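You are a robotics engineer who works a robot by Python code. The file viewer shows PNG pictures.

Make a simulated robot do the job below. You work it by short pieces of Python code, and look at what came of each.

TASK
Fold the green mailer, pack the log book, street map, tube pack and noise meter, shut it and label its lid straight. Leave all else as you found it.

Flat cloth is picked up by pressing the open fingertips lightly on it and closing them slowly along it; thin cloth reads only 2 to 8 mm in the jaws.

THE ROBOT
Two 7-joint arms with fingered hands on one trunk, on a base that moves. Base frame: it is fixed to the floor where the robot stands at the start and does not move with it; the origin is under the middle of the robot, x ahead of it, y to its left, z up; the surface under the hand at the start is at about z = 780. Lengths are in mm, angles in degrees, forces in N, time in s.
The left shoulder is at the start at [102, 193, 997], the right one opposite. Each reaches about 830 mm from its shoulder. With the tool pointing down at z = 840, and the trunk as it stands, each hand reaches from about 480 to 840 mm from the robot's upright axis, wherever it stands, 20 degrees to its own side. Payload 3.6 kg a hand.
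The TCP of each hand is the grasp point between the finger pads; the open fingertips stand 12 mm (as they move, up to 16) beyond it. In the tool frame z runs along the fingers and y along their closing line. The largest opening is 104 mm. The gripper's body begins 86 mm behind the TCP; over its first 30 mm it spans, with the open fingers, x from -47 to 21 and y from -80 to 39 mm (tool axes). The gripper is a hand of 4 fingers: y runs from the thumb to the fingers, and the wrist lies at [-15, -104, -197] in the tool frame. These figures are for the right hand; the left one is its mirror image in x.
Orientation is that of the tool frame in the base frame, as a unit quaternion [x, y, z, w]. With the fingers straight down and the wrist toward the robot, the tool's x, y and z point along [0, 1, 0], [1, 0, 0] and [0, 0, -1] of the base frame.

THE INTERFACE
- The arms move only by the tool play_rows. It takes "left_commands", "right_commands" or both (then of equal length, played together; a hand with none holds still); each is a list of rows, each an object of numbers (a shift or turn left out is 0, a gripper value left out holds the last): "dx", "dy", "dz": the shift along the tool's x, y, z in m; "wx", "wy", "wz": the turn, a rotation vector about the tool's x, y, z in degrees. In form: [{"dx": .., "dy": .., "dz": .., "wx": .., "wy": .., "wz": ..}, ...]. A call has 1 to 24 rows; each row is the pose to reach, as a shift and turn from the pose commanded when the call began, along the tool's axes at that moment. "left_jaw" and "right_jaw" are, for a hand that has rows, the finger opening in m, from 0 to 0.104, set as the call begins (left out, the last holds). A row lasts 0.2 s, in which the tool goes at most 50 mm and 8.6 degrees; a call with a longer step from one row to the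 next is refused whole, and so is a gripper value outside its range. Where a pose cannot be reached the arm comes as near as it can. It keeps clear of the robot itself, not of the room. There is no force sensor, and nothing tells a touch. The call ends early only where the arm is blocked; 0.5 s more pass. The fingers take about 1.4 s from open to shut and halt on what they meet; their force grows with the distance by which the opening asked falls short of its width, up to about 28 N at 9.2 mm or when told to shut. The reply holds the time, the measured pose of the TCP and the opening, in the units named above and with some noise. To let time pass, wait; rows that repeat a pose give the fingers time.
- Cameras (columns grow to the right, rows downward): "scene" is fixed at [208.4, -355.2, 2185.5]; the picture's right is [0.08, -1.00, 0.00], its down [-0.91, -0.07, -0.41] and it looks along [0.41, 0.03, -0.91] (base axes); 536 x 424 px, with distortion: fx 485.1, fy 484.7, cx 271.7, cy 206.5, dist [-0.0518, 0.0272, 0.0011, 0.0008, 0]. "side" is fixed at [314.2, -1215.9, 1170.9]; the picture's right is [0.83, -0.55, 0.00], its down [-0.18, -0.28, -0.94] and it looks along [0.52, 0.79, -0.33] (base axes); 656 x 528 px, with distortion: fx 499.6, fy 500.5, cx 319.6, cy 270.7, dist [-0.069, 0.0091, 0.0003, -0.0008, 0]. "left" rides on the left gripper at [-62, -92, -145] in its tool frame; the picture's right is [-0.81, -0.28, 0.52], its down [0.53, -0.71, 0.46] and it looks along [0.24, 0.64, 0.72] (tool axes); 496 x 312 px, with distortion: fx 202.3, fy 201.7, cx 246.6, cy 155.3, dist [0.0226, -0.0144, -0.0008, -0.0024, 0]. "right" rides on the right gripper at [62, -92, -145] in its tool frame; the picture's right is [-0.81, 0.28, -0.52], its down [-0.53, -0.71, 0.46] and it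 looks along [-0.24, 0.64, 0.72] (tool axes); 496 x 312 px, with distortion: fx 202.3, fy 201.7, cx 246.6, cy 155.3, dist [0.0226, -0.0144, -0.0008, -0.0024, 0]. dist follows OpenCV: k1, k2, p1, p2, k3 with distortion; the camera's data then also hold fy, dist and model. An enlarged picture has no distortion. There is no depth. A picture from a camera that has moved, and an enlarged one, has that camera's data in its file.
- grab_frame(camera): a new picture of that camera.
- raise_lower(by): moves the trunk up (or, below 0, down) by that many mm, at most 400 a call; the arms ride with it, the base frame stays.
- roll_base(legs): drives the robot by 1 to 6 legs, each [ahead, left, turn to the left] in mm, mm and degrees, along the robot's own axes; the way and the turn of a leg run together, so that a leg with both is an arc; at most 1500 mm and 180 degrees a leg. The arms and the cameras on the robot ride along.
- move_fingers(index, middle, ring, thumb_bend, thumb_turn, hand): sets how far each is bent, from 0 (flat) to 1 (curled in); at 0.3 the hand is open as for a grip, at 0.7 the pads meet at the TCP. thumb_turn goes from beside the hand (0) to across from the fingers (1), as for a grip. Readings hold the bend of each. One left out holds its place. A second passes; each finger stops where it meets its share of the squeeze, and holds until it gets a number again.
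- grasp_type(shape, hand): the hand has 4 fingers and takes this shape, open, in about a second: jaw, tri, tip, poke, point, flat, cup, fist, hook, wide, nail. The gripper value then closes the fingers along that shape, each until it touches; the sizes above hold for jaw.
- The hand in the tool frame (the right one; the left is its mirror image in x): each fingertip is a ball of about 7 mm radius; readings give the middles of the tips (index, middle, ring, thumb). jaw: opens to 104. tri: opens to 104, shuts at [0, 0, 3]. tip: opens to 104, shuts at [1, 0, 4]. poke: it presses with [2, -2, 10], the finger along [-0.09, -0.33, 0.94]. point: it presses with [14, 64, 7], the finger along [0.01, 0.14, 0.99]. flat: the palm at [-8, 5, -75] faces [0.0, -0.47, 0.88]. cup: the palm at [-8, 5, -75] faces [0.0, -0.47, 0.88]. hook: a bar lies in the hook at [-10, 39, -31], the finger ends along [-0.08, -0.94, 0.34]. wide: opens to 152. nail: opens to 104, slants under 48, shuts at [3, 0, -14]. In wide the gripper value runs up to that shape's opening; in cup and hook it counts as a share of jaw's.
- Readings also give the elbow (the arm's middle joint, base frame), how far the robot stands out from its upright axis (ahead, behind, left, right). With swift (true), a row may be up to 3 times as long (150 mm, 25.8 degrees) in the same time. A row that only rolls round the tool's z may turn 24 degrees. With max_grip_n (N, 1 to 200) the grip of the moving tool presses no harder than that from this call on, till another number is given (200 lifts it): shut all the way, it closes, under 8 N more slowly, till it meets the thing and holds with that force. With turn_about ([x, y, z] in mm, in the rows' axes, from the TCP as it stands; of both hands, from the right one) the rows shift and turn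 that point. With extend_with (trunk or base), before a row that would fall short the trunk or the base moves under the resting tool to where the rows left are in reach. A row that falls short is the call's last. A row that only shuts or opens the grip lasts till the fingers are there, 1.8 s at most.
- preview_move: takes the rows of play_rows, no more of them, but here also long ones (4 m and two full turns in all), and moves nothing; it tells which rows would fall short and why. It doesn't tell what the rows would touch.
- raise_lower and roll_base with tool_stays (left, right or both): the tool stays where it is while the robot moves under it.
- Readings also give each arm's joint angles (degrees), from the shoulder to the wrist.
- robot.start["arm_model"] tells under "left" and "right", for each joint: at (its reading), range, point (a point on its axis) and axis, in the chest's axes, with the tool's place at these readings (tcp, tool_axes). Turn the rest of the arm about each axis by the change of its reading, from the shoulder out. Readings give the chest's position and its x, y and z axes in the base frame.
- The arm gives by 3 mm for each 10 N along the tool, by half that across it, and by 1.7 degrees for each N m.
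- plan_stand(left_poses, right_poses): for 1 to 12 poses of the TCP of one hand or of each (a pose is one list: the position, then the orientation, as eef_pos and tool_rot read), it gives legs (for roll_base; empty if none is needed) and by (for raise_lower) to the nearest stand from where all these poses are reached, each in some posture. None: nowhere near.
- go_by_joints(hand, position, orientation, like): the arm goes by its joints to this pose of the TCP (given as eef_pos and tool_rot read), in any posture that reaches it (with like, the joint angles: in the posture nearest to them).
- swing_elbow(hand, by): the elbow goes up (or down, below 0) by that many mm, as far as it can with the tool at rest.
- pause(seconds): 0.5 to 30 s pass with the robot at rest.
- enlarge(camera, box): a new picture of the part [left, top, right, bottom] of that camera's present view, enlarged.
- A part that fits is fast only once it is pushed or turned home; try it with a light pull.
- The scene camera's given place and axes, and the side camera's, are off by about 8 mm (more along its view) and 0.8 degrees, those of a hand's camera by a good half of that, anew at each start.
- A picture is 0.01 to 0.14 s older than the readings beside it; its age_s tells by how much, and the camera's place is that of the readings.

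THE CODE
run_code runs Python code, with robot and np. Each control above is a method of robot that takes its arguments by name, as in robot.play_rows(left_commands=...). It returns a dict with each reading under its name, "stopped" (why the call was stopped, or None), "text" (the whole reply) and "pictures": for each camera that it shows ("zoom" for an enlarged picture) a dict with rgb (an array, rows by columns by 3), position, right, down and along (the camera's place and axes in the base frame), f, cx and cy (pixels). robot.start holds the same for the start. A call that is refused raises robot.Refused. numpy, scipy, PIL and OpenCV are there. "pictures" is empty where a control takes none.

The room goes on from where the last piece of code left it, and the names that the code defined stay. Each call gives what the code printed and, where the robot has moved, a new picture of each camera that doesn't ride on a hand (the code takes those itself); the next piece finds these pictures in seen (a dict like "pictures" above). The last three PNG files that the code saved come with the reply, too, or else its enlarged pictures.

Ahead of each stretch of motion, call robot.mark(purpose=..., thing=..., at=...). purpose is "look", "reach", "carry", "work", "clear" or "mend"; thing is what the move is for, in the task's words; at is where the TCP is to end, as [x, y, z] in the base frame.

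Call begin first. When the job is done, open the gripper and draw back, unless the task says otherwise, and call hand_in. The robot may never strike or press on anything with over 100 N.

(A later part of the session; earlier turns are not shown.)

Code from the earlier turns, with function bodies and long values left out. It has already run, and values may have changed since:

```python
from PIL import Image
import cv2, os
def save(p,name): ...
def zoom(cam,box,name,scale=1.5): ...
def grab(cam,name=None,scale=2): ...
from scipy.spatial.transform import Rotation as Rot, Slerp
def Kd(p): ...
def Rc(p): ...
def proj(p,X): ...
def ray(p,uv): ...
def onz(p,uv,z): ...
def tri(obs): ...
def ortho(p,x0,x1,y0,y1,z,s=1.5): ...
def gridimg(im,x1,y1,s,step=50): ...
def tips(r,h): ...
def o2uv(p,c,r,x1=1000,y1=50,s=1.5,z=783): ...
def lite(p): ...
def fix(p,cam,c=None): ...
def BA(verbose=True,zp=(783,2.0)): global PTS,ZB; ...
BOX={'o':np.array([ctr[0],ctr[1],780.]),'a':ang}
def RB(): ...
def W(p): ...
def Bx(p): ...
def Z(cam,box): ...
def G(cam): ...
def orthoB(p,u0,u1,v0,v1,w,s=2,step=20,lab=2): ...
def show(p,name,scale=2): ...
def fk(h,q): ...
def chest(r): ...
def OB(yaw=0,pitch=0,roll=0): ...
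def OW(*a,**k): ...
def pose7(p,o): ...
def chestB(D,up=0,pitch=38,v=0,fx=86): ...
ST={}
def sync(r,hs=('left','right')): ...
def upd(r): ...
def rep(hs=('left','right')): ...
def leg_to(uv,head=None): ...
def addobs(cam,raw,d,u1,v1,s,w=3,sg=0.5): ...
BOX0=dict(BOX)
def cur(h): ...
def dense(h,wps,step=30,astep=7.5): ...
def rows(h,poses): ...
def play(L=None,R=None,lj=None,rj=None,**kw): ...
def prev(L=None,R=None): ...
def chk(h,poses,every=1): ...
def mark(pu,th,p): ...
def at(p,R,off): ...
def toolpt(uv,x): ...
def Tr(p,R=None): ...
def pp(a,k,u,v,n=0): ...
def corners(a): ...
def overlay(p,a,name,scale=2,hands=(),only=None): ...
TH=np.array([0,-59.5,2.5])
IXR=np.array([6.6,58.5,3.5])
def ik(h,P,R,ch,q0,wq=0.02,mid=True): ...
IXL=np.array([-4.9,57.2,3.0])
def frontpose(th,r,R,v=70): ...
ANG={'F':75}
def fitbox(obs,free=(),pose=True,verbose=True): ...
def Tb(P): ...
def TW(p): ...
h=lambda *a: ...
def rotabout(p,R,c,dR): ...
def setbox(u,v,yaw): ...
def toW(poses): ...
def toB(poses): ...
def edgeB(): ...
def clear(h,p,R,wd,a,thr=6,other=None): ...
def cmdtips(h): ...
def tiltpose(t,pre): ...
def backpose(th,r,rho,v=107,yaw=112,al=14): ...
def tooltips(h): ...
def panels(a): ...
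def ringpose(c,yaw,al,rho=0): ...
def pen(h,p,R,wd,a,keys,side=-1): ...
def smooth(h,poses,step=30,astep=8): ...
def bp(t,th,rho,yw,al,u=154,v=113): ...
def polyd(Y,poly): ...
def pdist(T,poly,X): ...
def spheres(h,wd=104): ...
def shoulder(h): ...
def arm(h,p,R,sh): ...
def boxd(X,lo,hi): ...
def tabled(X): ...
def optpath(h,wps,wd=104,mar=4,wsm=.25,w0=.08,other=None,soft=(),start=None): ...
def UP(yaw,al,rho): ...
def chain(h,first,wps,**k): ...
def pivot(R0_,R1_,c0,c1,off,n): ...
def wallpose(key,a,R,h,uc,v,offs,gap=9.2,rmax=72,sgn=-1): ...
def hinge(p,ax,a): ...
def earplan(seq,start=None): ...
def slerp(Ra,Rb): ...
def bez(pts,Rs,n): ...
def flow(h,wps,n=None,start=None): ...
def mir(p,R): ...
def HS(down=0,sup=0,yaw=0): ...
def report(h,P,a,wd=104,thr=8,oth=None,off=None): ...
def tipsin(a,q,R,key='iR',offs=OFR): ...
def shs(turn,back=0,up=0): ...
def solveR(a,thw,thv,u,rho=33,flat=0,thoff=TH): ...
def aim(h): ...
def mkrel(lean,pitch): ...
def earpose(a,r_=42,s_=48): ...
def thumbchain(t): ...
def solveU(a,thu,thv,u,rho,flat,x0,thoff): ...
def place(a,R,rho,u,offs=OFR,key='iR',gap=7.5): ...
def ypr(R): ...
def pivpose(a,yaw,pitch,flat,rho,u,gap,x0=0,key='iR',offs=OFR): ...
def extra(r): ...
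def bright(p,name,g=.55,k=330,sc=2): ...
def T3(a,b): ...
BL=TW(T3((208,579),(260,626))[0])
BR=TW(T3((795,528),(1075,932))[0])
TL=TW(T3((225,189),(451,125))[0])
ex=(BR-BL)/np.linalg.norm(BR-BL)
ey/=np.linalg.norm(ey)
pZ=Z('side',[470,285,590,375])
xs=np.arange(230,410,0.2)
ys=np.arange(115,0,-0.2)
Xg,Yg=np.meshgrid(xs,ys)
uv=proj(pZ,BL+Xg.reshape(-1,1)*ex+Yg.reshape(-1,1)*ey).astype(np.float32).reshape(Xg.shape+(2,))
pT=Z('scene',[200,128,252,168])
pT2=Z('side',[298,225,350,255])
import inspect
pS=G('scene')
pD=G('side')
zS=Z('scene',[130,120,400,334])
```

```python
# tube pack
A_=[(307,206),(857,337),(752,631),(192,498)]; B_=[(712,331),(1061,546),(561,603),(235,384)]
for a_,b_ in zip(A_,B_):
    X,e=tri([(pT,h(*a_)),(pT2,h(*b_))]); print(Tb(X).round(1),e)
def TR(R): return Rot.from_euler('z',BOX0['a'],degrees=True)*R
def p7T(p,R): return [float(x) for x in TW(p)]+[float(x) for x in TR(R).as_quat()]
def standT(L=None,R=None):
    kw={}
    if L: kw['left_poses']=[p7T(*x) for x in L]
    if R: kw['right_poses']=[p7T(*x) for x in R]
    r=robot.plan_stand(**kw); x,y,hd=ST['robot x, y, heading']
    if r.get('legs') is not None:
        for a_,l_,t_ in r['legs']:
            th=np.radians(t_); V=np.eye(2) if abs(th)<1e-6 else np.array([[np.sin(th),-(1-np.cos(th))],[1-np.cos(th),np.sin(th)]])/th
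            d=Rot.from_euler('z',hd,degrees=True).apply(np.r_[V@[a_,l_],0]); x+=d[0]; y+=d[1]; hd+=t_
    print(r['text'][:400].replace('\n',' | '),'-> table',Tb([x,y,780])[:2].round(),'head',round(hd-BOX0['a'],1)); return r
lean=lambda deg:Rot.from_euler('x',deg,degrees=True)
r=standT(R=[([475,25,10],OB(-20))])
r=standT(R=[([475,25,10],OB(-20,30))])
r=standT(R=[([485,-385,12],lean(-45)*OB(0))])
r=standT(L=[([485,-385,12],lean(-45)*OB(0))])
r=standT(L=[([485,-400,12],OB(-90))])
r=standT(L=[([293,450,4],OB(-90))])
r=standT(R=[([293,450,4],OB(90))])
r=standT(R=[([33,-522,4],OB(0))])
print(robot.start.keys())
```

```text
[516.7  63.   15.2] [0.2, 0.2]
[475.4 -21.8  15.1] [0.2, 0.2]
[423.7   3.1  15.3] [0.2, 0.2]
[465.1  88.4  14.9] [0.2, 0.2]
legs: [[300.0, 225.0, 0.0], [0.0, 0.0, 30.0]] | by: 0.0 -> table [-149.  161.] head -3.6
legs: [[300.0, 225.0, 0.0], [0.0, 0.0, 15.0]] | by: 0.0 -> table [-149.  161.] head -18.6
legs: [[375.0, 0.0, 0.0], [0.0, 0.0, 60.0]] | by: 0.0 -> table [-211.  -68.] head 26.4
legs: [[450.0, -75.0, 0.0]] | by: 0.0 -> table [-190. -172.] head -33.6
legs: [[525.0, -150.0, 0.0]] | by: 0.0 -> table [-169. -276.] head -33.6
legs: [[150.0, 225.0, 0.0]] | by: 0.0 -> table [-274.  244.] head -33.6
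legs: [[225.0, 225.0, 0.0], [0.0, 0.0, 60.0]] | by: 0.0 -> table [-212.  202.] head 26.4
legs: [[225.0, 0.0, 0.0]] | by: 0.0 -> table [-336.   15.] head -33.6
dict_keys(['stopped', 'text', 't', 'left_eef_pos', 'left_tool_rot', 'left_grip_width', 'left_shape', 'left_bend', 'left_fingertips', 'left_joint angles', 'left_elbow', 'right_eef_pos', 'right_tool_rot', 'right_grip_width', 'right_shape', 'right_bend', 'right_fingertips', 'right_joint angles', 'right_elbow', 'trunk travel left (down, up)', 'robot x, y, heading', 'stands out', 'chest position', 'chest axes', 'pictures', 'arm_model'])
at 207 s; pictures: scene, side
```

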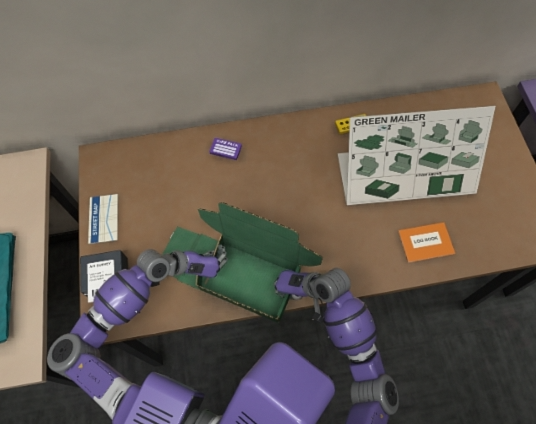

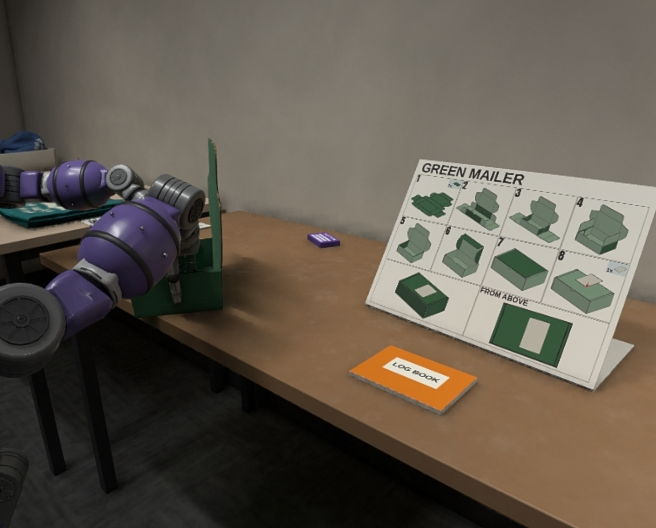

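```python
ANG.update(iR=180,sR=90,oR=90)
p1=Z('scene',[160,190,340,330]); overlay(p1,ANG,'a.png',hands=('left','right'))
p2=Z('side',[100,125,300,330]); overlay(p2,ANG,'b.png',hands=('right',),scale=1.6)
p4=G('left'); overlay(p4,ANG,'d.png',hands=('left',),only=['base','F','eFL','eBL','B','iR','oL'])
rep()
print(robot.start['chest position'],robot.start['chest axes'],robot.start['stands out'],robot.start['trunk travel left (down, up)'])
```

```text
left tcp [ 26.5 109.6  45.1] err [-0.4  0.1 -0.8] rot err [-0.4  0.1 -0.2] w 0.3 jaw q [  35.   67.   -6.  108.   99.  -46. -106.] el [-388.  275.  187.]
   tips [[25.2, 106.1, 37.5], [36.5, 105.8, 51.0], [44.5, 106.5, 65.5], [28.1, 116.6, 44.1]]
right tcp [  -0.9 -130.    33.3] err [0.4 0.1 9. ] rot err [ 0.3 -0.3  0.2] w 7.0 jaw q [ 82.  10. -45.  87.  66. -86. -36.] el [-175. -425.  128.]
   tips [[-7.4, -119.7, 30.1], [9.7, -120.7, 30.2], [27.1, -118.7, 33.2], [-0.2, -139.3, 29.9]]
t 207.0 base [68.9, -265.9, -18.6] chest [-438.2 -204.5  323.3]
[85.6, -0.2, 1010.6] [[0.7872, 0.0, -0.6166], [0.0, 1.0, 0.0], [0.6166, 0.0, 0.7872]] [582.0, 294.0, 477.0, 511.0] [-225.0, 311.0]
at 207 s; pictures: a.png, b.png, d.png
```

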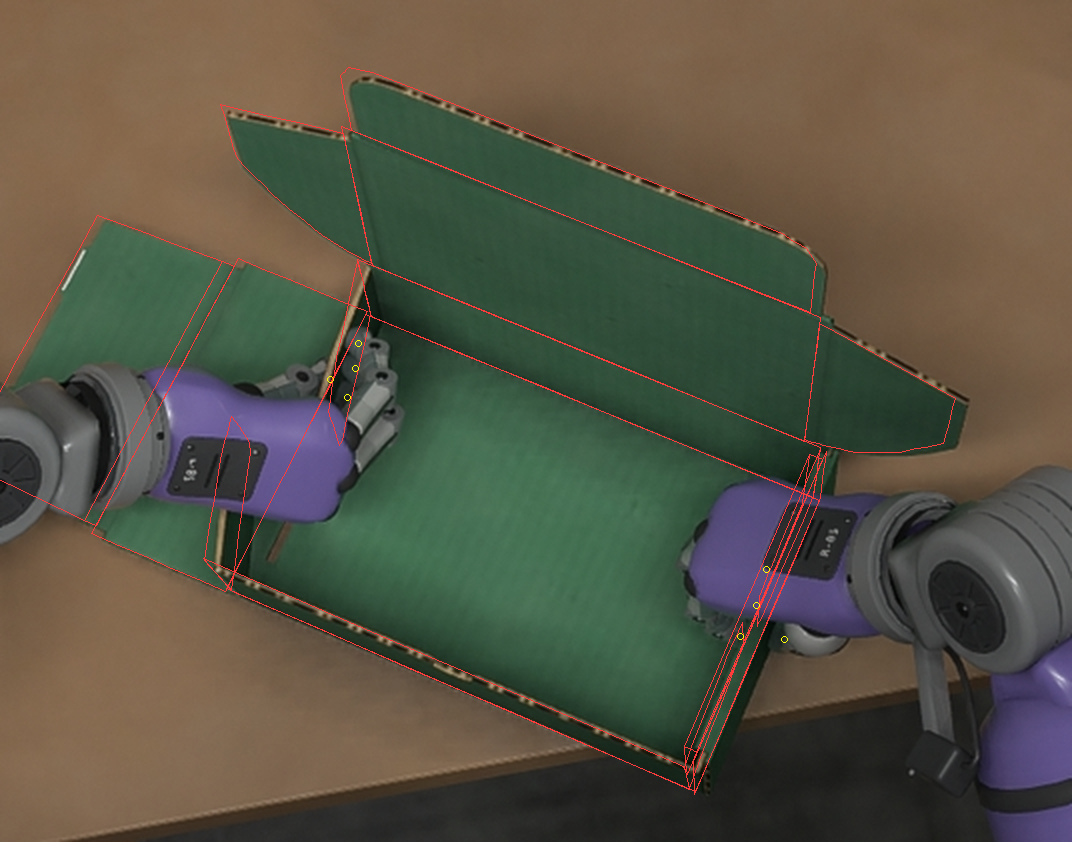

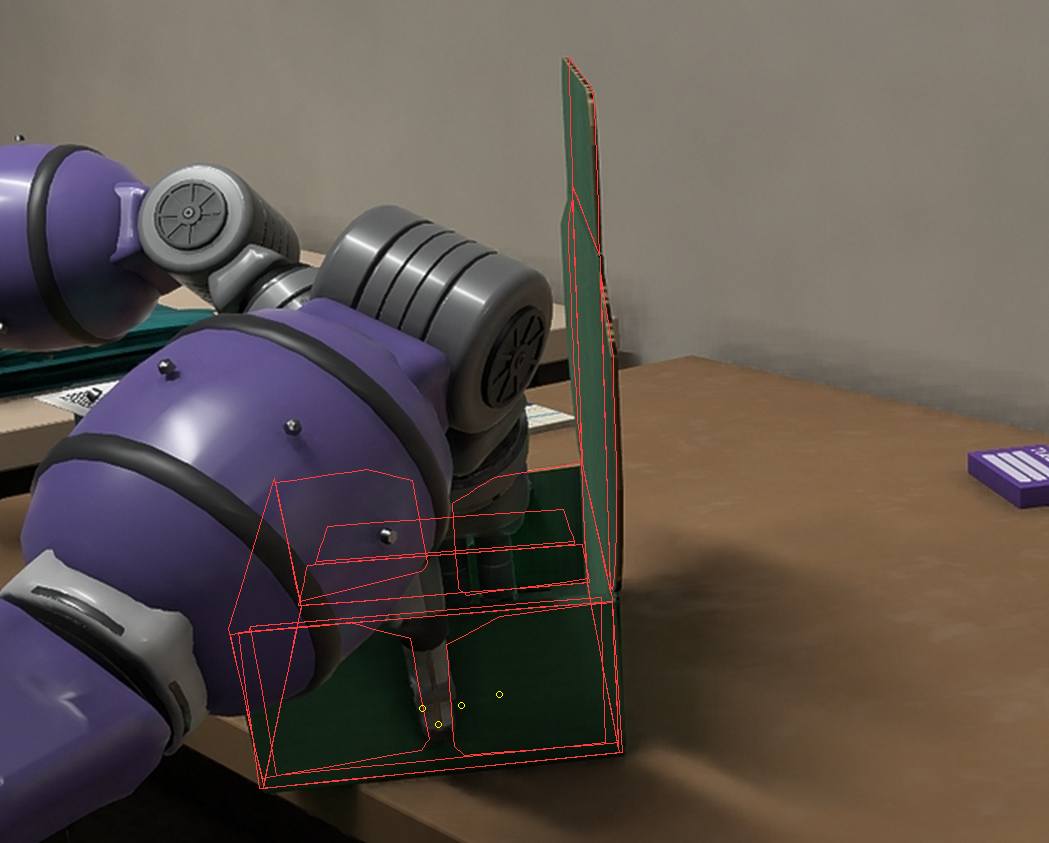

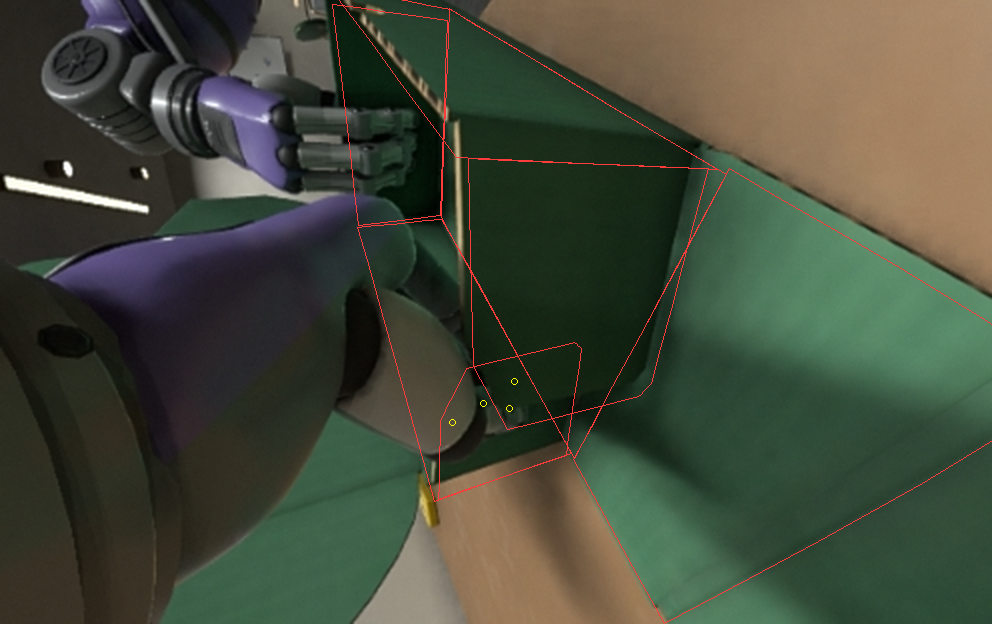

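```python
h16=lambda *a:np.array(a)/1.6-.5
obs=[(p1,h(226,113),'dL',279,180,0),(p1,h(968,403),'dR',279,-180,0),(p1,h(98,218),'iL',73.3,280.6),(p1,h(238,260),'oL',80.5,201.5),(p1,h(97,531),'oL',-80.5,201.5),(p1,h(217,569),'F',-155,123.3,0),(p1,h(369,266),'B',154.5,123.3,0),(p1,h(837,452),'oR',80.5,-201.5,-1.5),(p1,h(709,793),'oR',-80.5,-126.5,-1.5),
(p2,h16(621,753),'oR',80.5,-126.5,-1),(p2,h16(262,790),'oR',-80.5,-126.5,-1),(p2,h16(563,60),'tuck',378,93,0),
(p4,h(455,122),'F',-155,123.3,0),(p4,h(706,146),'oL',-80.5,126.5,1.5),(p4,h(664,618),'oL',80.5,201.5,1.5),(p4,h(643,380),'eFL',-82.5,193,-1.5),(p4,h(467,340),'eFL',-149,173,0)]
fitbox(obs,['F','B','lid','eFL']); rep()
overlay(p4,ANG,'d.png',hands=('left',),only=['base','F','eFL','eBL','B','iR','oL'])
print(ypr(cur('left')[1]), cur('left')[1].as_matrix().round(2))
```

```text
box in table frame [ 6.9 27.7  0. ] yaw -33.01 {'F': 83.4, 'tilt': 0.0, 'B': 88.4, 'lid': 0.4, 'oL': 0.0, 'eBL': 104.0, 'rx': 0.0, 'ry': 0.0, 'dz': 0.0, 'eBR': 90.0, 'oR': 90.0, 'eFR': 92.0, 'eFL': 70.6, 'iR': 180.0, 'sR': 90.0} res mm [-0.7 -0.1 -2.2 -1.2  1.6  1.5  2.1  1.5  0.9  4.4 -3.8  0.9 -3.1 -1.6  0.  -0.  -0.5  1.9  2.9  1.2  0.1  1.8 -0.  -1.3 -0.8  1.3  2.3  4.  -3.5 -1.5  0.6
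 -1.1 -0.8  1.1]
left tcp [ 27.3 113.5  45.1] err [-0.4  0.1 -0.8] rot err [-0.4  0.1 -0.2] w 0.3 jaw q [  35.   67.   -6.  108.   99.  -46. -106.] el [-386.  283.  187.]
   tips [[25.9, 110.0, 37.5], [37.2, 109.6, 51.0], [45.2, 110.2, 65.5], [28.9, 120.5, 44.1]]
right tcp [  -2.6 -125.8   33.3] err [0.4 0.1 9. ] rot err [ 0.3 -0.3  0.2] w 7.0 jaw q [ 82.  10. -45.  87.  66. -86. -36.] el [-179. -419.  128.]
   tips [[-8.9, -115.5, 30.1], [8.2, -116.6, 30.2], [25.6, -114.8, 33.2], [-2.0, -135.1, 29.9]]
t 207.0 base [68.9, -265.9, -18.6] chest [-440.6 -195.9  323.3]
[-93.8  -5.3  48.8] [[ 0.7 -0.1  0.8]
 [-0.1 -1.   0. ]
 [ 0.8 -0.1 -0.7]]
at 207 s; pictures: d.png
```

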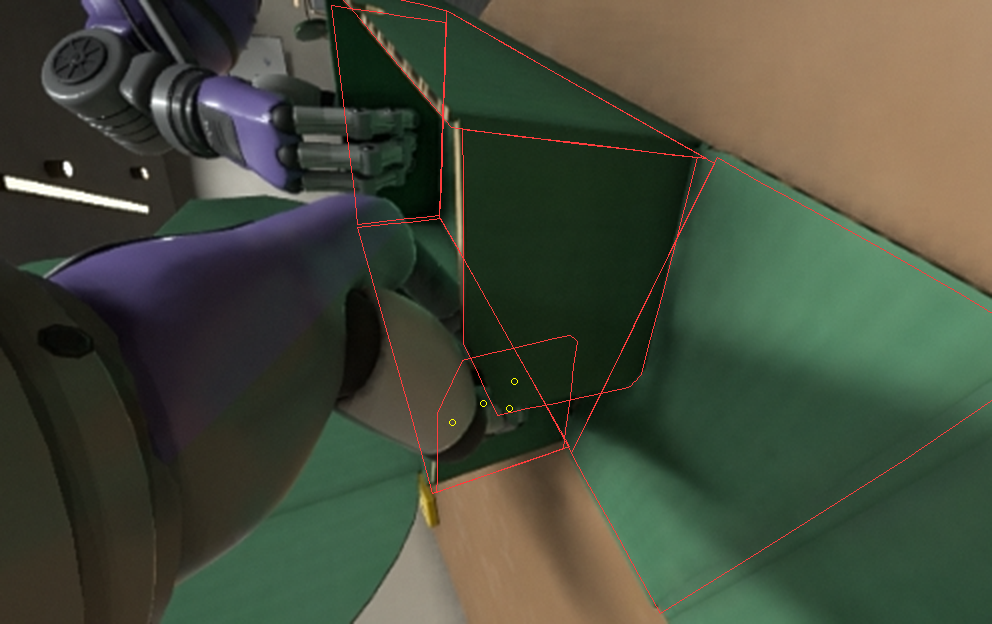

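```python
def thumb_at(wd): 
    f=wd/104; return np.array([0,-59.5*f-8*(1-f),2.5*f+3*(1-f)+16*f*(1-f)])
def dmin(hd,q,Rq,wd,a,key,pref=''):
    s,nm=spheres(hd,wd); X=q+Rq.apply(s[:,:3]); T,poly=panels(a)[key]; m=np.array([n_.startswith(pref) for n_ in nm]); return (pdist(T,poly,X[m])-s[m,3]).min()
WD=72; tho=thumb_at(WD); EP=[];EA=[]
for e,ln,gap in[(70.6,22,3),(85,19,-.5),(102,16,-.5),(118,13,-.5),(134,11,-.5),(148,9,-.5),(159,8,-.5)]:
    a=dict(ANG,eFL=e,eBL=86); Rq=OB(-90,0,ln)
    n_=-16
    for _ in range(6):
        q=at(pp(a,'eFL',-79-51,123.3+53,n_),Rq,tho); n_+=dmin('left',q,Rq,WD,a,'eFL','th')-gap
    EP.append((q,Rq)); EA.append(a)
oth=('right',Bx(ST['right_eef_pos']),cur('right')[1],7)
p0,R0_=cur('left'); sl_=slerp(R0_,EP[0][1])
L0=[(p0+[0,2,1],R0_),(p0+[0,4,4],R0_)]
L1=flow('left',[(np.array([8,120,58.]),sl_(.45)),EP[0]],n=4,start=L0[-1])
report('left',L0+L1,dict(ANG,eBL=87),wd=[30,55]+[WD]*len(L1),thr=8,oth=oth,off=tho)
report('left',EP,EA,wd=WD,thr=8,oth=oth,off=tho)
prev(L=L0+L1+EP)
```

```text
0 [ 28. 115.  47.] [ 35. 159.  47.] D 401 q6 66 ballT 93 eFL/th2:5 eBL/th0:4
1 [ 28. 117.  50.] [ 35. 161.  50.] D 402 q6 66 ballT 95 eFL/th2:8
2 [ 19. 120.  55.] [ 25. 163.  53.] D 404 q6 73 ballT 109 
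3 [  5. 120.  59.] [ 10. 164.  56.] D 405 q6 79 ballT 120 
4 [-15. 117.  61.] [-11. 160.  57.] D 401 q6 84 ballT 128 eFL/th0:2
5 [-42. 110.  63.] [-40. 153.  58.] D 391 q6 89 ballT 133 eFL/th1:3
0 [-42. 110.  63.] [-40. 153.  58.] D 391 q6 89 ballT 133 eFL/th1:3
1 [-35.  95.  64.] [-33. 139.  58.] D 396 q6 90 ballT 137 eFL/th1:-0
2 [-32.  81.  64.] [-31. 124.  59.] D 400 q6 91 ballT 140 eFL/th1:-0
3 [-34.  66.  64.] [-33. 109.  58.] D 400 q6 93 ballT 141 eFL/th1:-0
4 [-40.  51.  64.] [-39.  95.  58.] D 395 q6 93 ballT 141 eFL/th0:-0
5 [-49.  41.  63.] [-48.  84.  57.] D 390 q6 94 ballT 140 eFL/th0:-1
6 [-57.  34.  62.] [-56.  78.  56.] D 383 q6 94 ballT 139 eFL/th0:-0
every row is in reach
left fingertips at the last pose, as now bent (base frame): [[560.0, -189.0, 836.0], [576.0, -193.0, 840.0], [593.0, -196.0, 845.0], [569.0, -180.0, 839.0]]
at 207 s; pictures: scene, side
```

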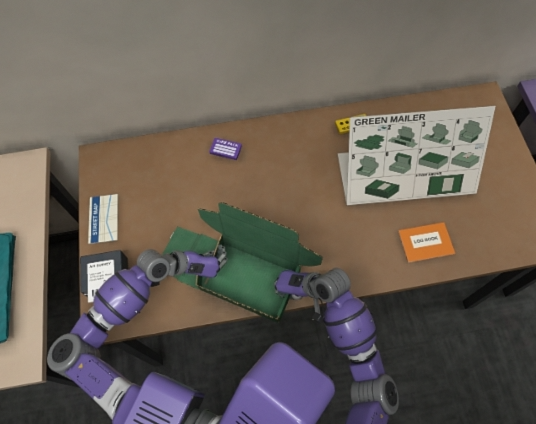

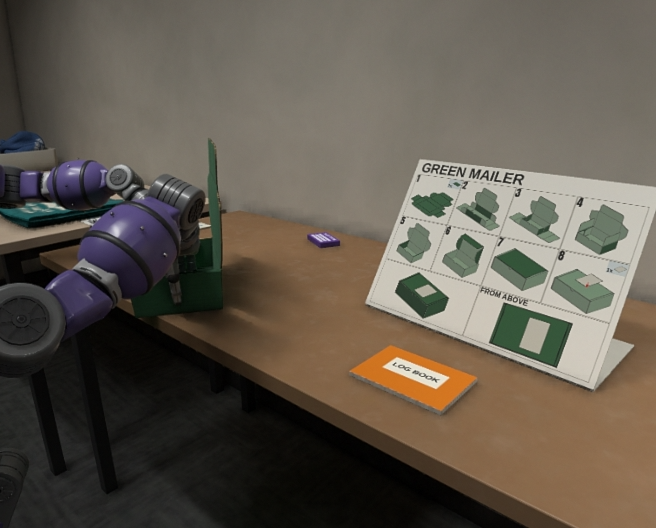

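```python
L1=[(q+[0,2.5*(0<i<3),0],Rq) for i,(q,Rq) in enumerate(L1)]
q,Rq=cur('right')
mark('work','green mailer front-left ear',EP[-1][0])
r=play(L=L0+L1+EP[1:],R=[(q+[0,0,4.5],Rq),(q+[0,0,8.5],Rq)],lj=WD,max_grip_n=200); extra(r); rep()
a=dict(ANG,eFL=159,eBL=86)
p1=Z('scene',[160,190,340,330]); overlay(p1,a,'a.png',hands=('left','right'))
p4=G('left'); overlay(p4,a,'d.png',hands=('left',),only=['base','F','eFL','eBL','B','iR','oL'])
p3=G('right'); overlay(p3,a,'b.png',hands=('left',),only=['base','F','eFL','eBL','B'])
```

```text
left tcp [-57.   33.7  61.1] err [ 0.1 -0.3 -0.6] rot err [0.2 0.1 0.1] w 73.2 jaw q [ 63.  63. -25. 112.  97. -79. -58.] el [-321.  269.  193.]
   tips [[-62.7, -9.0, 56.3], [-45.4, -9.7, 59.0], [-30.2, -10.9, 63.3], [-57.5, 78.9, 58.4]]
right tcp [  -2.7 -126.3   34.6] err [ 0.3 -0.3  1.8] rot err [0.1 0.1 0.3] w 5.6 jaw q [ 82.  10. -45.  87.  66. -87. -36.] el [-179. -421.  126.]
   tips [[-9.2, -117.0, 31.6], [7.7, -115.1, 31.2], [24.4, -114.4, 33.6], [-2.2, -134.3, 33.1]]
t 209.8 base [68.9, -265.9, -18.6] chest [-440.  -194.4  323.9]
at 210 s; pictures: scene, side, a.png, d.png, b.png
```

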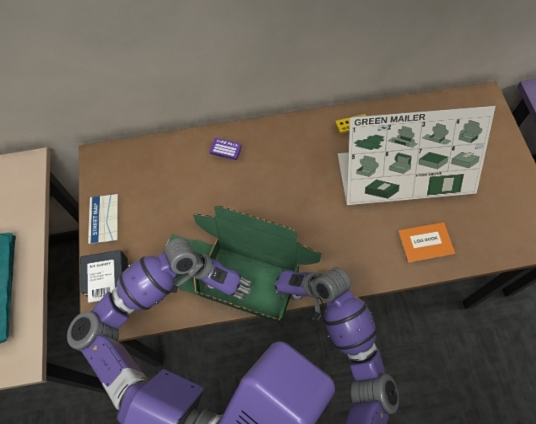

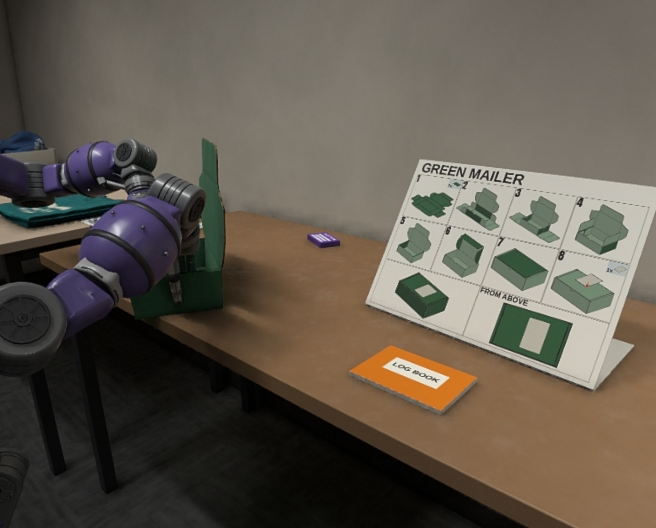

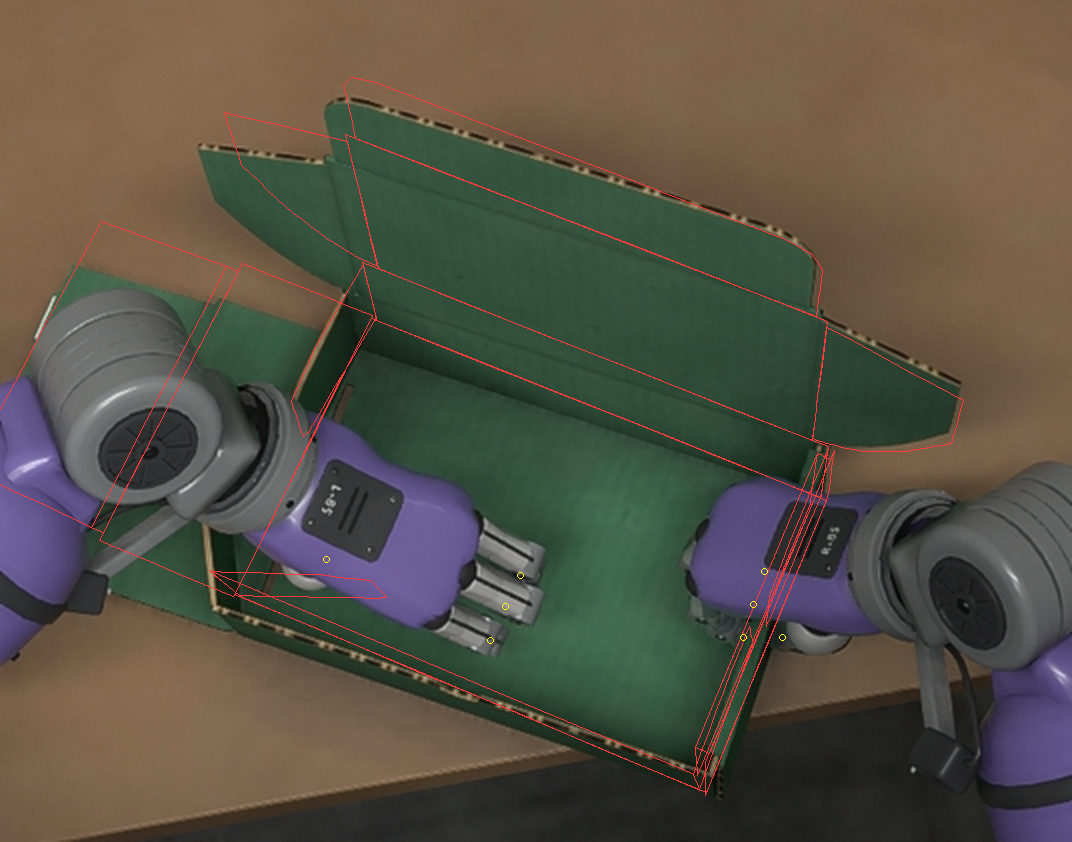

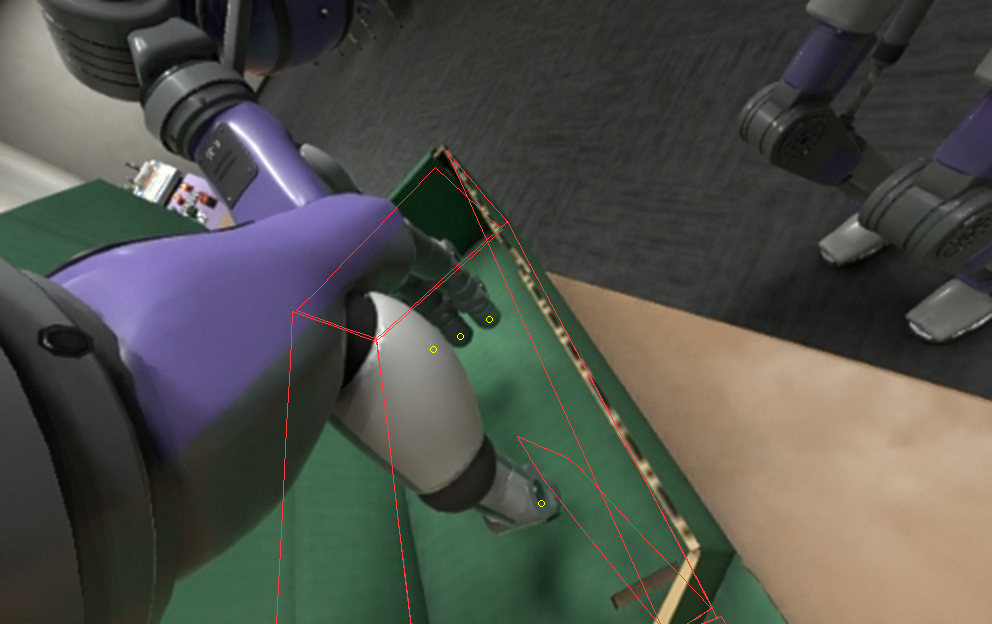

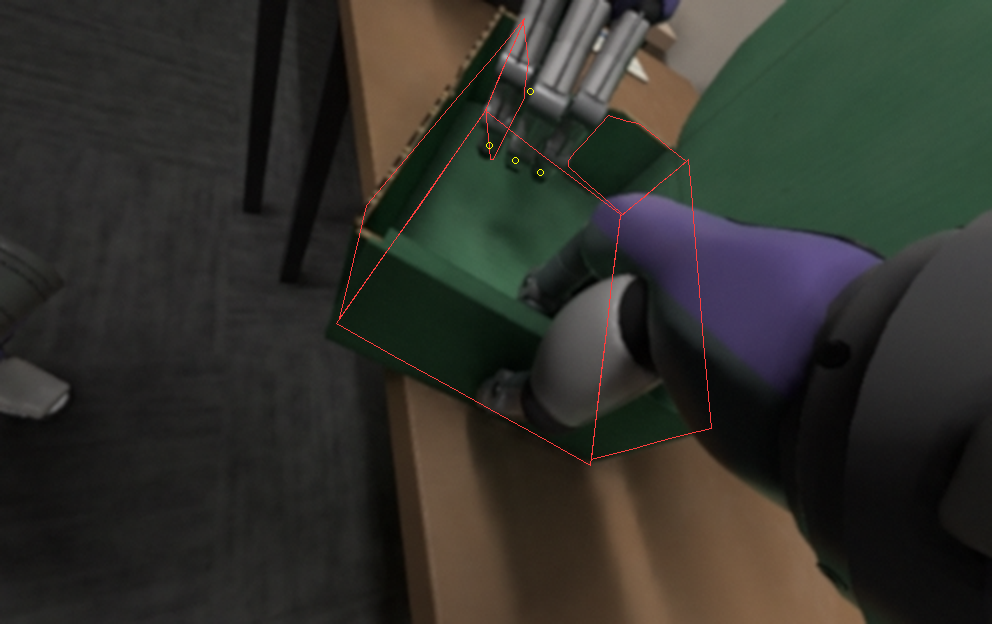

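```python
obs=[(p1,h(200,147),'dL',279,180,0),(p1,h(961,386),'dR',279,-180,0),(p1,h(78,266),'iL',73.3,280.6),(p1,h(222,297),'oL',80.5,201.5),(p1,h(216,607),'F',-155,123.3,0),(p1,h(346,293),'B',154.5,123.3,0),(p1,h(833,446),'oR',80.5,-201.5,-1.5),(p1,h(724,797),'oR',-80.5,-126.5,-1.5),(p1,h(229,631),'oL',-80.5,126.5),
(p4,h(697,549),'F',-155,123.3,0),(p4,h(445,147),'F',-155,-123.3,0),(p4,h(735,552),'oL',-80.5,126.5),(p3,h(326,338),'oR',-80.5,-126.5,-1.5),(p3,h(357,228),'F',-155,-123.3,0),(p3,h(503,8),'F',-155,123.3,0),(p1,h(292,402),'eBL',149,173,0),(p1,h(204,523),'eFL',-150,160,0)]
fitbox(obs,['F','B','lid','eFL','eBL']); rep()
overlay(p1,ANG,'a.png',hands=('left','right')); overlay(p4,ANG,'d.png',hands=('left',),only=['base','F','eFL','eBL','B','iR','oL'])
bright(Z('side',[120,250,240,330]),'b.png',.6,300,1)
```

```text
box in table frame [-1.3 27.6  0. ] yaw -28.88 {'F': 83.6, 'tilt': 0.0, 'B': 93.4, 'lid': -7.7, 'oL': 0.0, 'eBL': 82.9, 'rx': 0.0, 'ry': 0.0, 'dz': 0.0, 'eBR': 90.0, 'oR': 90.0, 'eFR': 92.0, 'eFL': 59.9, 'iR': 180.0, 'sR': 90.0} res mm [ 1.5  0.8  1.2  0.2 -0.7 -0.3  0.2  0.6 -0.   1.  -1.8  4.4  1.3  0.4  2.6  1.5  4.7  1.2 -0.2  3.2 -3.1 -0.6  3.3  7.6 -0.5  2.7  0.4 -0.   0.7 -0.2  1.9
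 -4.1  1.2  5.7]
left tcp [-47.2  41.8  61.1] err [ 0.1 -0.3 -0.6] rot err [0.2 0.1 0.1] w 73.2 jaw q [ 63.  63. -25. 112.  97. -79. -58.] el [-293.  296.  193.]
   tips [[-56.0, -0.4, 56.3], [-38.8, -2.3, 59.0], [-23.7, -4.6, 63.3], [-44.5, 86.9, 58.4]]
right tcp [  -4.7 -121.7   34.6] err [ 0.2 -0.4  1.8] rot err [0.1 0.1 0.3] w 5.6 jaw q [ 82.  10. -45.  87.  66. -87. -36.] el [-202. -403.  126.]
   tips [[-10.5, -111.9, 31.6], [6.5, -111.3, 31.2], [23.3, -111.8, 33.6], [-4.7, -129.7, 33.1]]
t 209.8 base [68.9, -265.9, -18.6] chest [-445.6 -158.1  323.9]
at 210 s; pictures: a.png, d.png, b.png
```

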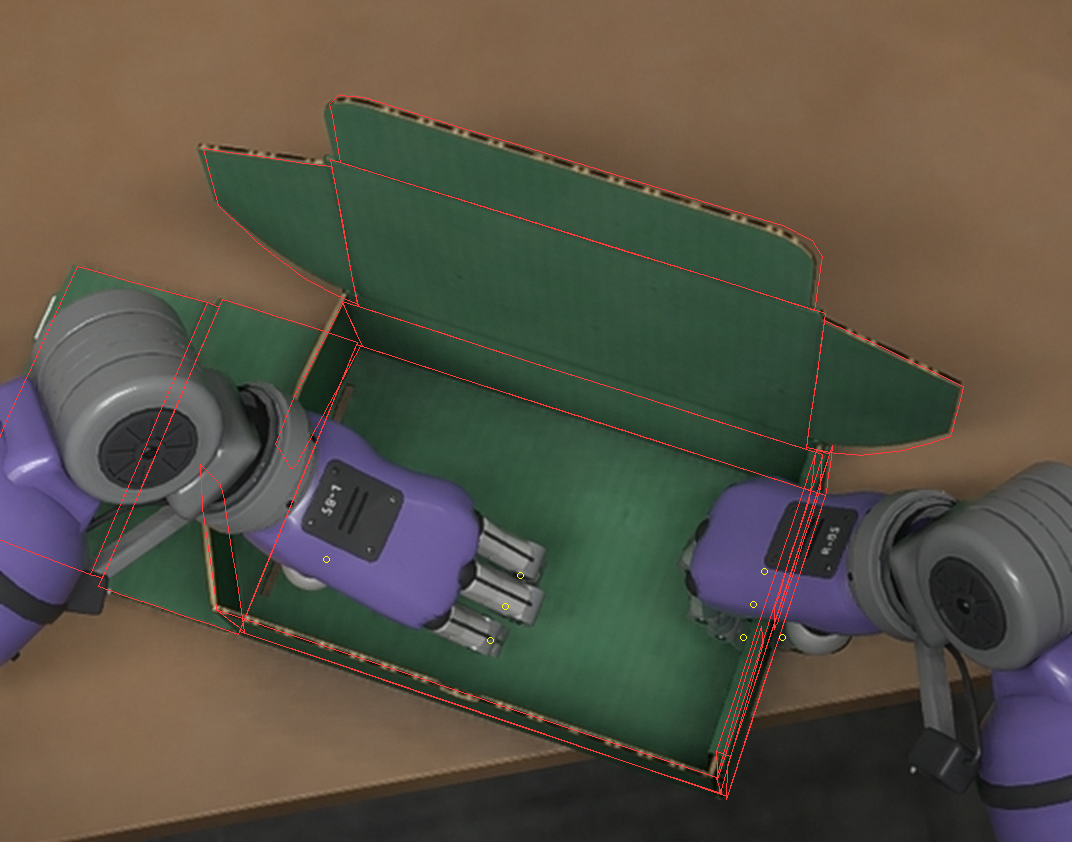

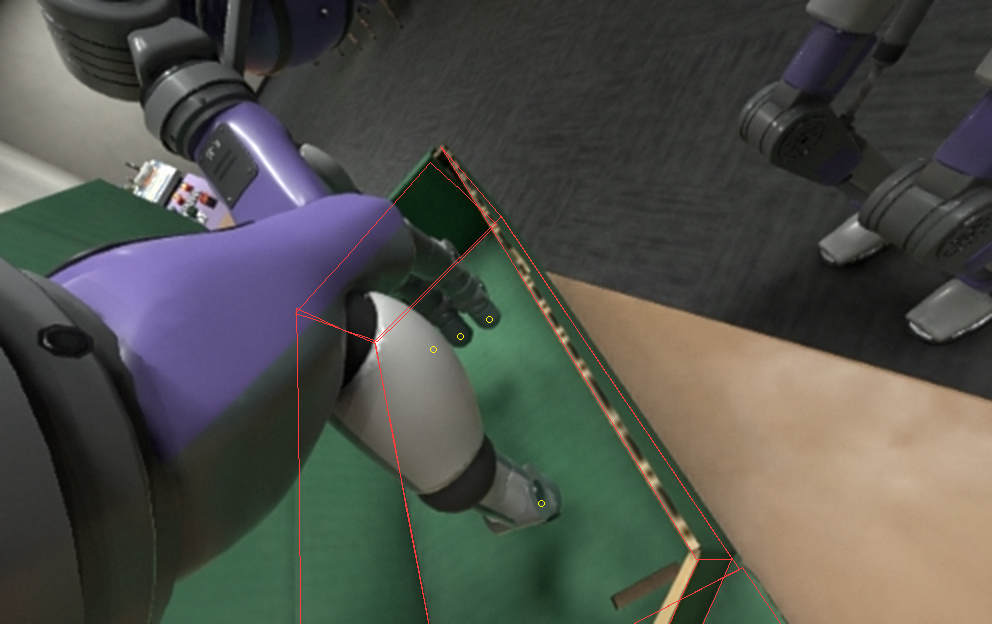

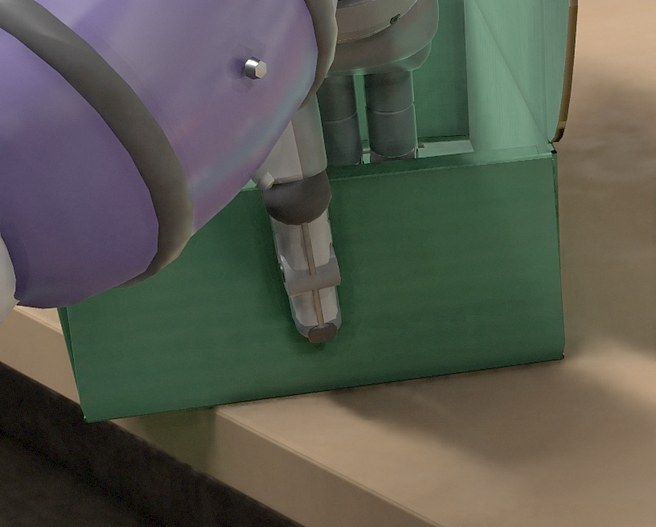

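```python
p2=Z('side',[100,125,300,330]); overlay(p2,ANG,'b.png',hands=('right',),scale=1.6,only=['oR','B','lid','tuck','dR'])
ANG.update(lid=0,B=87)
fitbox(obs,['F','B','eFL','eBL','rx','ry','dz']); rep()
overlay(p1,ANG,'a.png',hands=('left','right')); overlay(p2,ANG,'d.png',hands=('right',),scale=1.6,only=['oR','B','lid','tuck','dR'])
```

```text
box in table frame [-1.9 27.9  0. ] yaw -28.76 {'F': 83.9, 'tilt': 0.0, 'B': 89.3, 'lid': 0.0, 'oL': 0.0, 'eBL': 84.1, 'rx': -0.0, 'ry': 0.3, 'dz': 0.1, 'eBR': 90.0, 'oR': 90.0, 'eFR': 92.0, 'eFL': 60.1, 'iR': 180.0, 'sR': 90.0} res mm [ 0.2  3.   0.5  1.7 -1.2  0.9 -0.3  1.6 -0.1  1.1 -0.2  0.1  1.1  0.4  2.7  1.8  4.4  1.9 -0.3  2.9 -3.8 -0.9  4.1  6.9 -0.8  2.4  0.8 -0.2  0.8 -1.   3.9
 -8.9  1.2  5.8]
left tcp [-46.5  41.8  61.1] err [ 0.1 -0.3 -0.6] rot err [0.2 0.1 0.1] w 73.2 jaw q [ 63.  63. -25. 112.  97. -79. -58.] el [-292.  296.  193.]
   tips [[-55.4, -0.3, 56.3], [-38.2, -2.3, 59.0], [-23.1, -4.6, 63.3], [-43.7, 87.0, 58.4]]
right tcp [  -4.3 -121.7   34.6] err [ 0.2 -0.4  1.8] rot err [0.1 0.1 0.3] w 5.6 jaw q [ 82.  10. -45.  87.  66. -87. -36.] el [-202. -403.  126.]
   tips [[-10.1, -111.9, 31.6], [6.9, -111.3, 31.2], [23.7, -111.9, 33.6], [-4.3, -129.7, 33.1]]
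t 209.8 base [68.9, -265.9, -18.6] chest [-445.3 -157.2  323.9]
at 210 s; pictures: b.png, a.png, d.png
```

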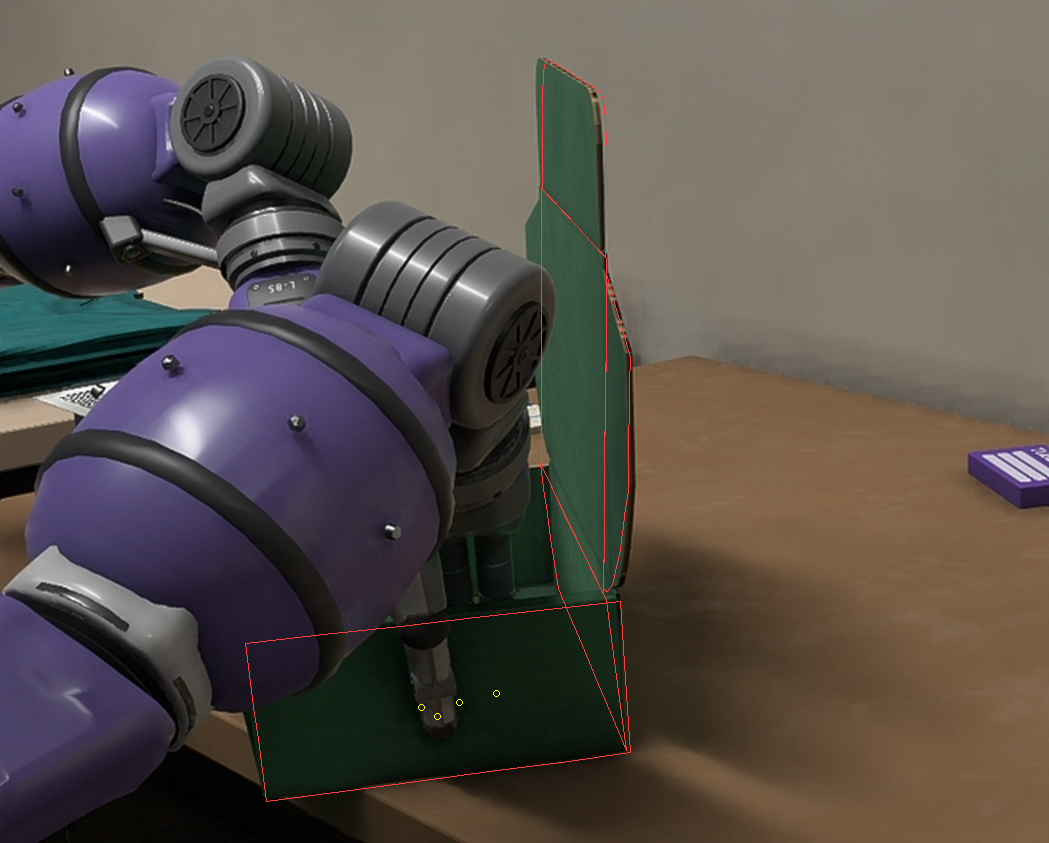

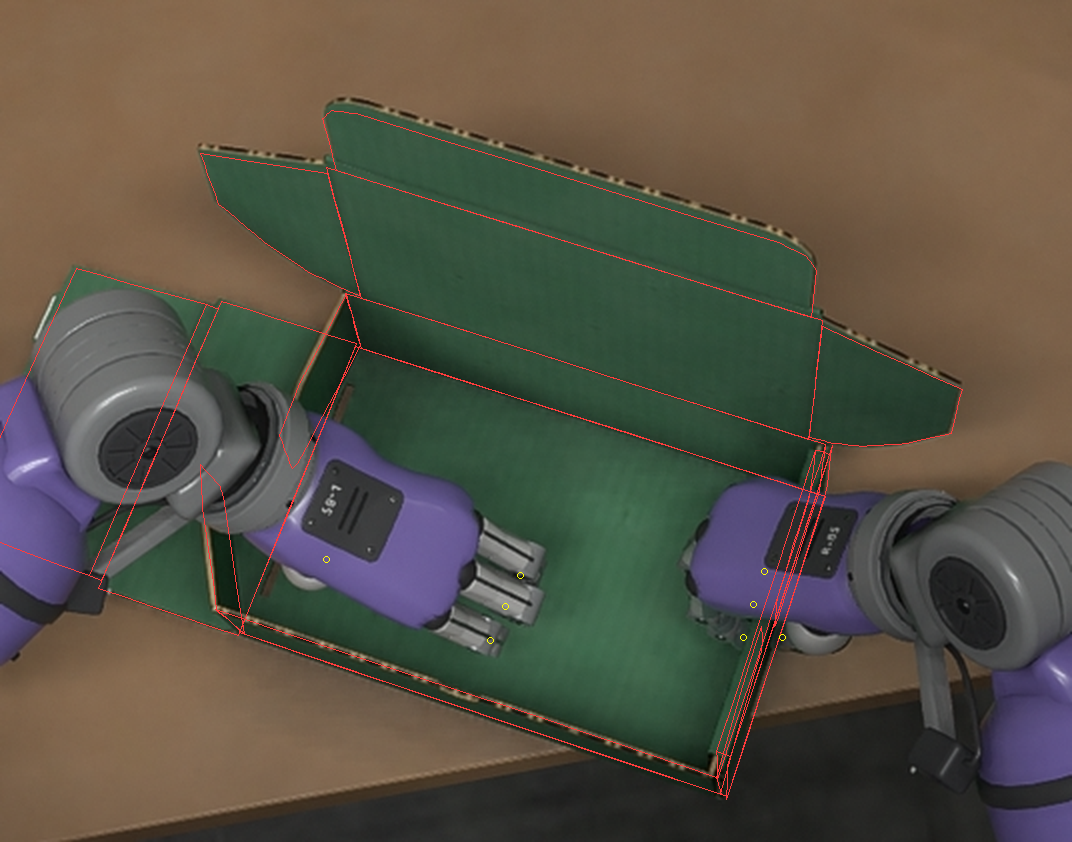

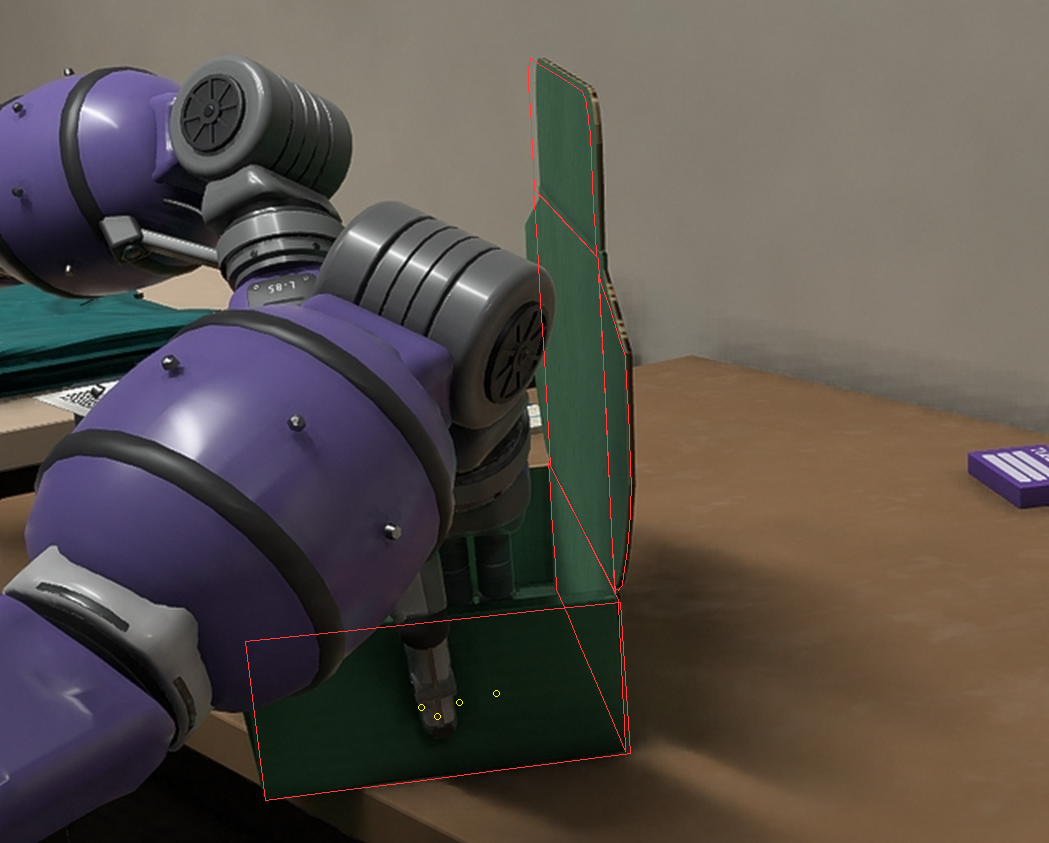

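```python
ANG.update(B=87.8,lid=0,rx=0,ry=0,dz=0,eFL=62,eBL=84)
tho=np.array(ST['left_fingertips'][3]); EP=[];EA=[]
for e,ln,gap in[(58,12,6),(72,12,-.5),(87,12,-.5),(102,11,-.5),(118,10,-.5),(134,9,-.5),(148,8,-.5),(160,8,-.5)]:
    a=dict(ANG,eFL=e); Rq=OB(-92,0,ln); n_=-16
    for _ in range(6):
        q=at(pp(a,'eFL',-79-51,123.3+50,n_),Rq,tho); n_+=dmin('left',q,Rq,WD,a,'eFL','th')-gap
    EP.append((q,Rq)); EA.append(a)
oth=('right',Bx(ST['right_eef_pos']),cur('right')[1],7)
p0,R0_=cur('left'); sl_=slerp(R0_,EP[0][1])
L1=[(p0+[0,6,24],sl_(.2)),(p0+[0,28,38],sl_(.4)),(p0+[0,58,39],sl_(.6)),(EP[0][0]+[0,2,34],sl_(.8)),(EP[0][0]+[0,1,14],sl_(1)),EP[0]]
report('left',L1,ANG,wd=WD,thr=12,oth=oth,off=tho); report('left',EP[1:],EA[1:],wd=WD,thr=8,oth=oth,off=tho)
q,Rq=cur('right')
mark('mend','green mailer front-left ear',EP[-1][0])
r=play(L=L1+EP[1:],R=[(q+[0,0,-2.5],Rq)]); extra(r); rep()
a=dict(ANG,eFL=160)
p1=Z('scene',[160,190,340,330]); overlay(p1,a,'a.png',hands=('left','right'))
p4=G('left'); overlay(p4,a,'d.png',hands=('left',),only=['base','F','eFL','eBL','B','iR','oL'])
```

```text
0 [-47.  48.  86.] [-44.  93.  83.] D 377 q6 96 ballT 158 
1 [-47.  70. 100.] [-44. 115.  97.] D 381 q6 98 ballT 169 
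2 [-47. 100. 101.] [-45. 145.  98.] D 390 q6 99 ballT 170 eFL/th0:10
3 [-54. 123.  93.] [-52. 168.  90.] D 391 q6 100 ballT 163 
4 [-54. 122.  73.] [-52. 167.  70.] D 390 q6 97 ballT 147 eFL/th0:11
5 [-54. 121.  59.] [-52. 166.  56.] D 391 q6 96 ballT 136 F/ix1:11 eFL/th1:9
0 [-42. 106.  60.] [-41. 151.  57.] D 393 q6 95 ballT 137 eFL/th1:-1
1 [-37.  94.  61.] [-36. 139.  58.] D 393 q6 94 ballT 138 eFL/th1:-1
2 [-34.  81.  61.] [-33. 126.  58.] D 393 q6 93 ballT 139 eFL/th1:-0
3 [-36.  66.  61.] [-34. 112.  58.] D 390 q6 93 ballT 138 eFL/th1:-0
4 [-41.  52.  60.] [-40.  98.  57.] D 383 q6 93 ballT 138 eFL/th1:-0
5 [-49.  42.  59.] [-48.  87.  56.] D 375 q6 93 ballT 136 eFL/th1:-0
6 [-58.  35.  58.] [-57.  80.  55.] D 365 q6 92 ballT 135 F/ix1:8 eFL/th1:-0
left tcp [-59.3  36.3  57.6] err [-1.   1.5 -0.6] rot err [-0.1  0.   0.1] w 71.9 jaw q [ 59.  65. -24. 116.  96. -75. -55.] el [-302.  302.  196.]
   tips [[-66.5, -6.2, 53.0], [-49.3, -7.4, 55.7], [-34.1, -9.1, 60.1], [-57.5, 79.7, 54.6]]
right tcp [  -4.4 -120.9   33.2] err [0.1 0.4 2.9] rot err [-0.1 -0.2  0.3] w 5.4 jaw q [ 82.   9. -45.  87.  66. -86. -36.] el [-202. -403.  126.]
   tips [[-10.2, -111.1, 30.2], [6.8, -110.6, 29.9], [23.5, -111.1, 32.3], [-5.3, -129.8, 31.5]]
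t 212.7 base [68.9, -265.9, -18.6] chest [-444.7 -156.8  325.4]
at 213 s; pictures: scene, side, a.png, d.png
```

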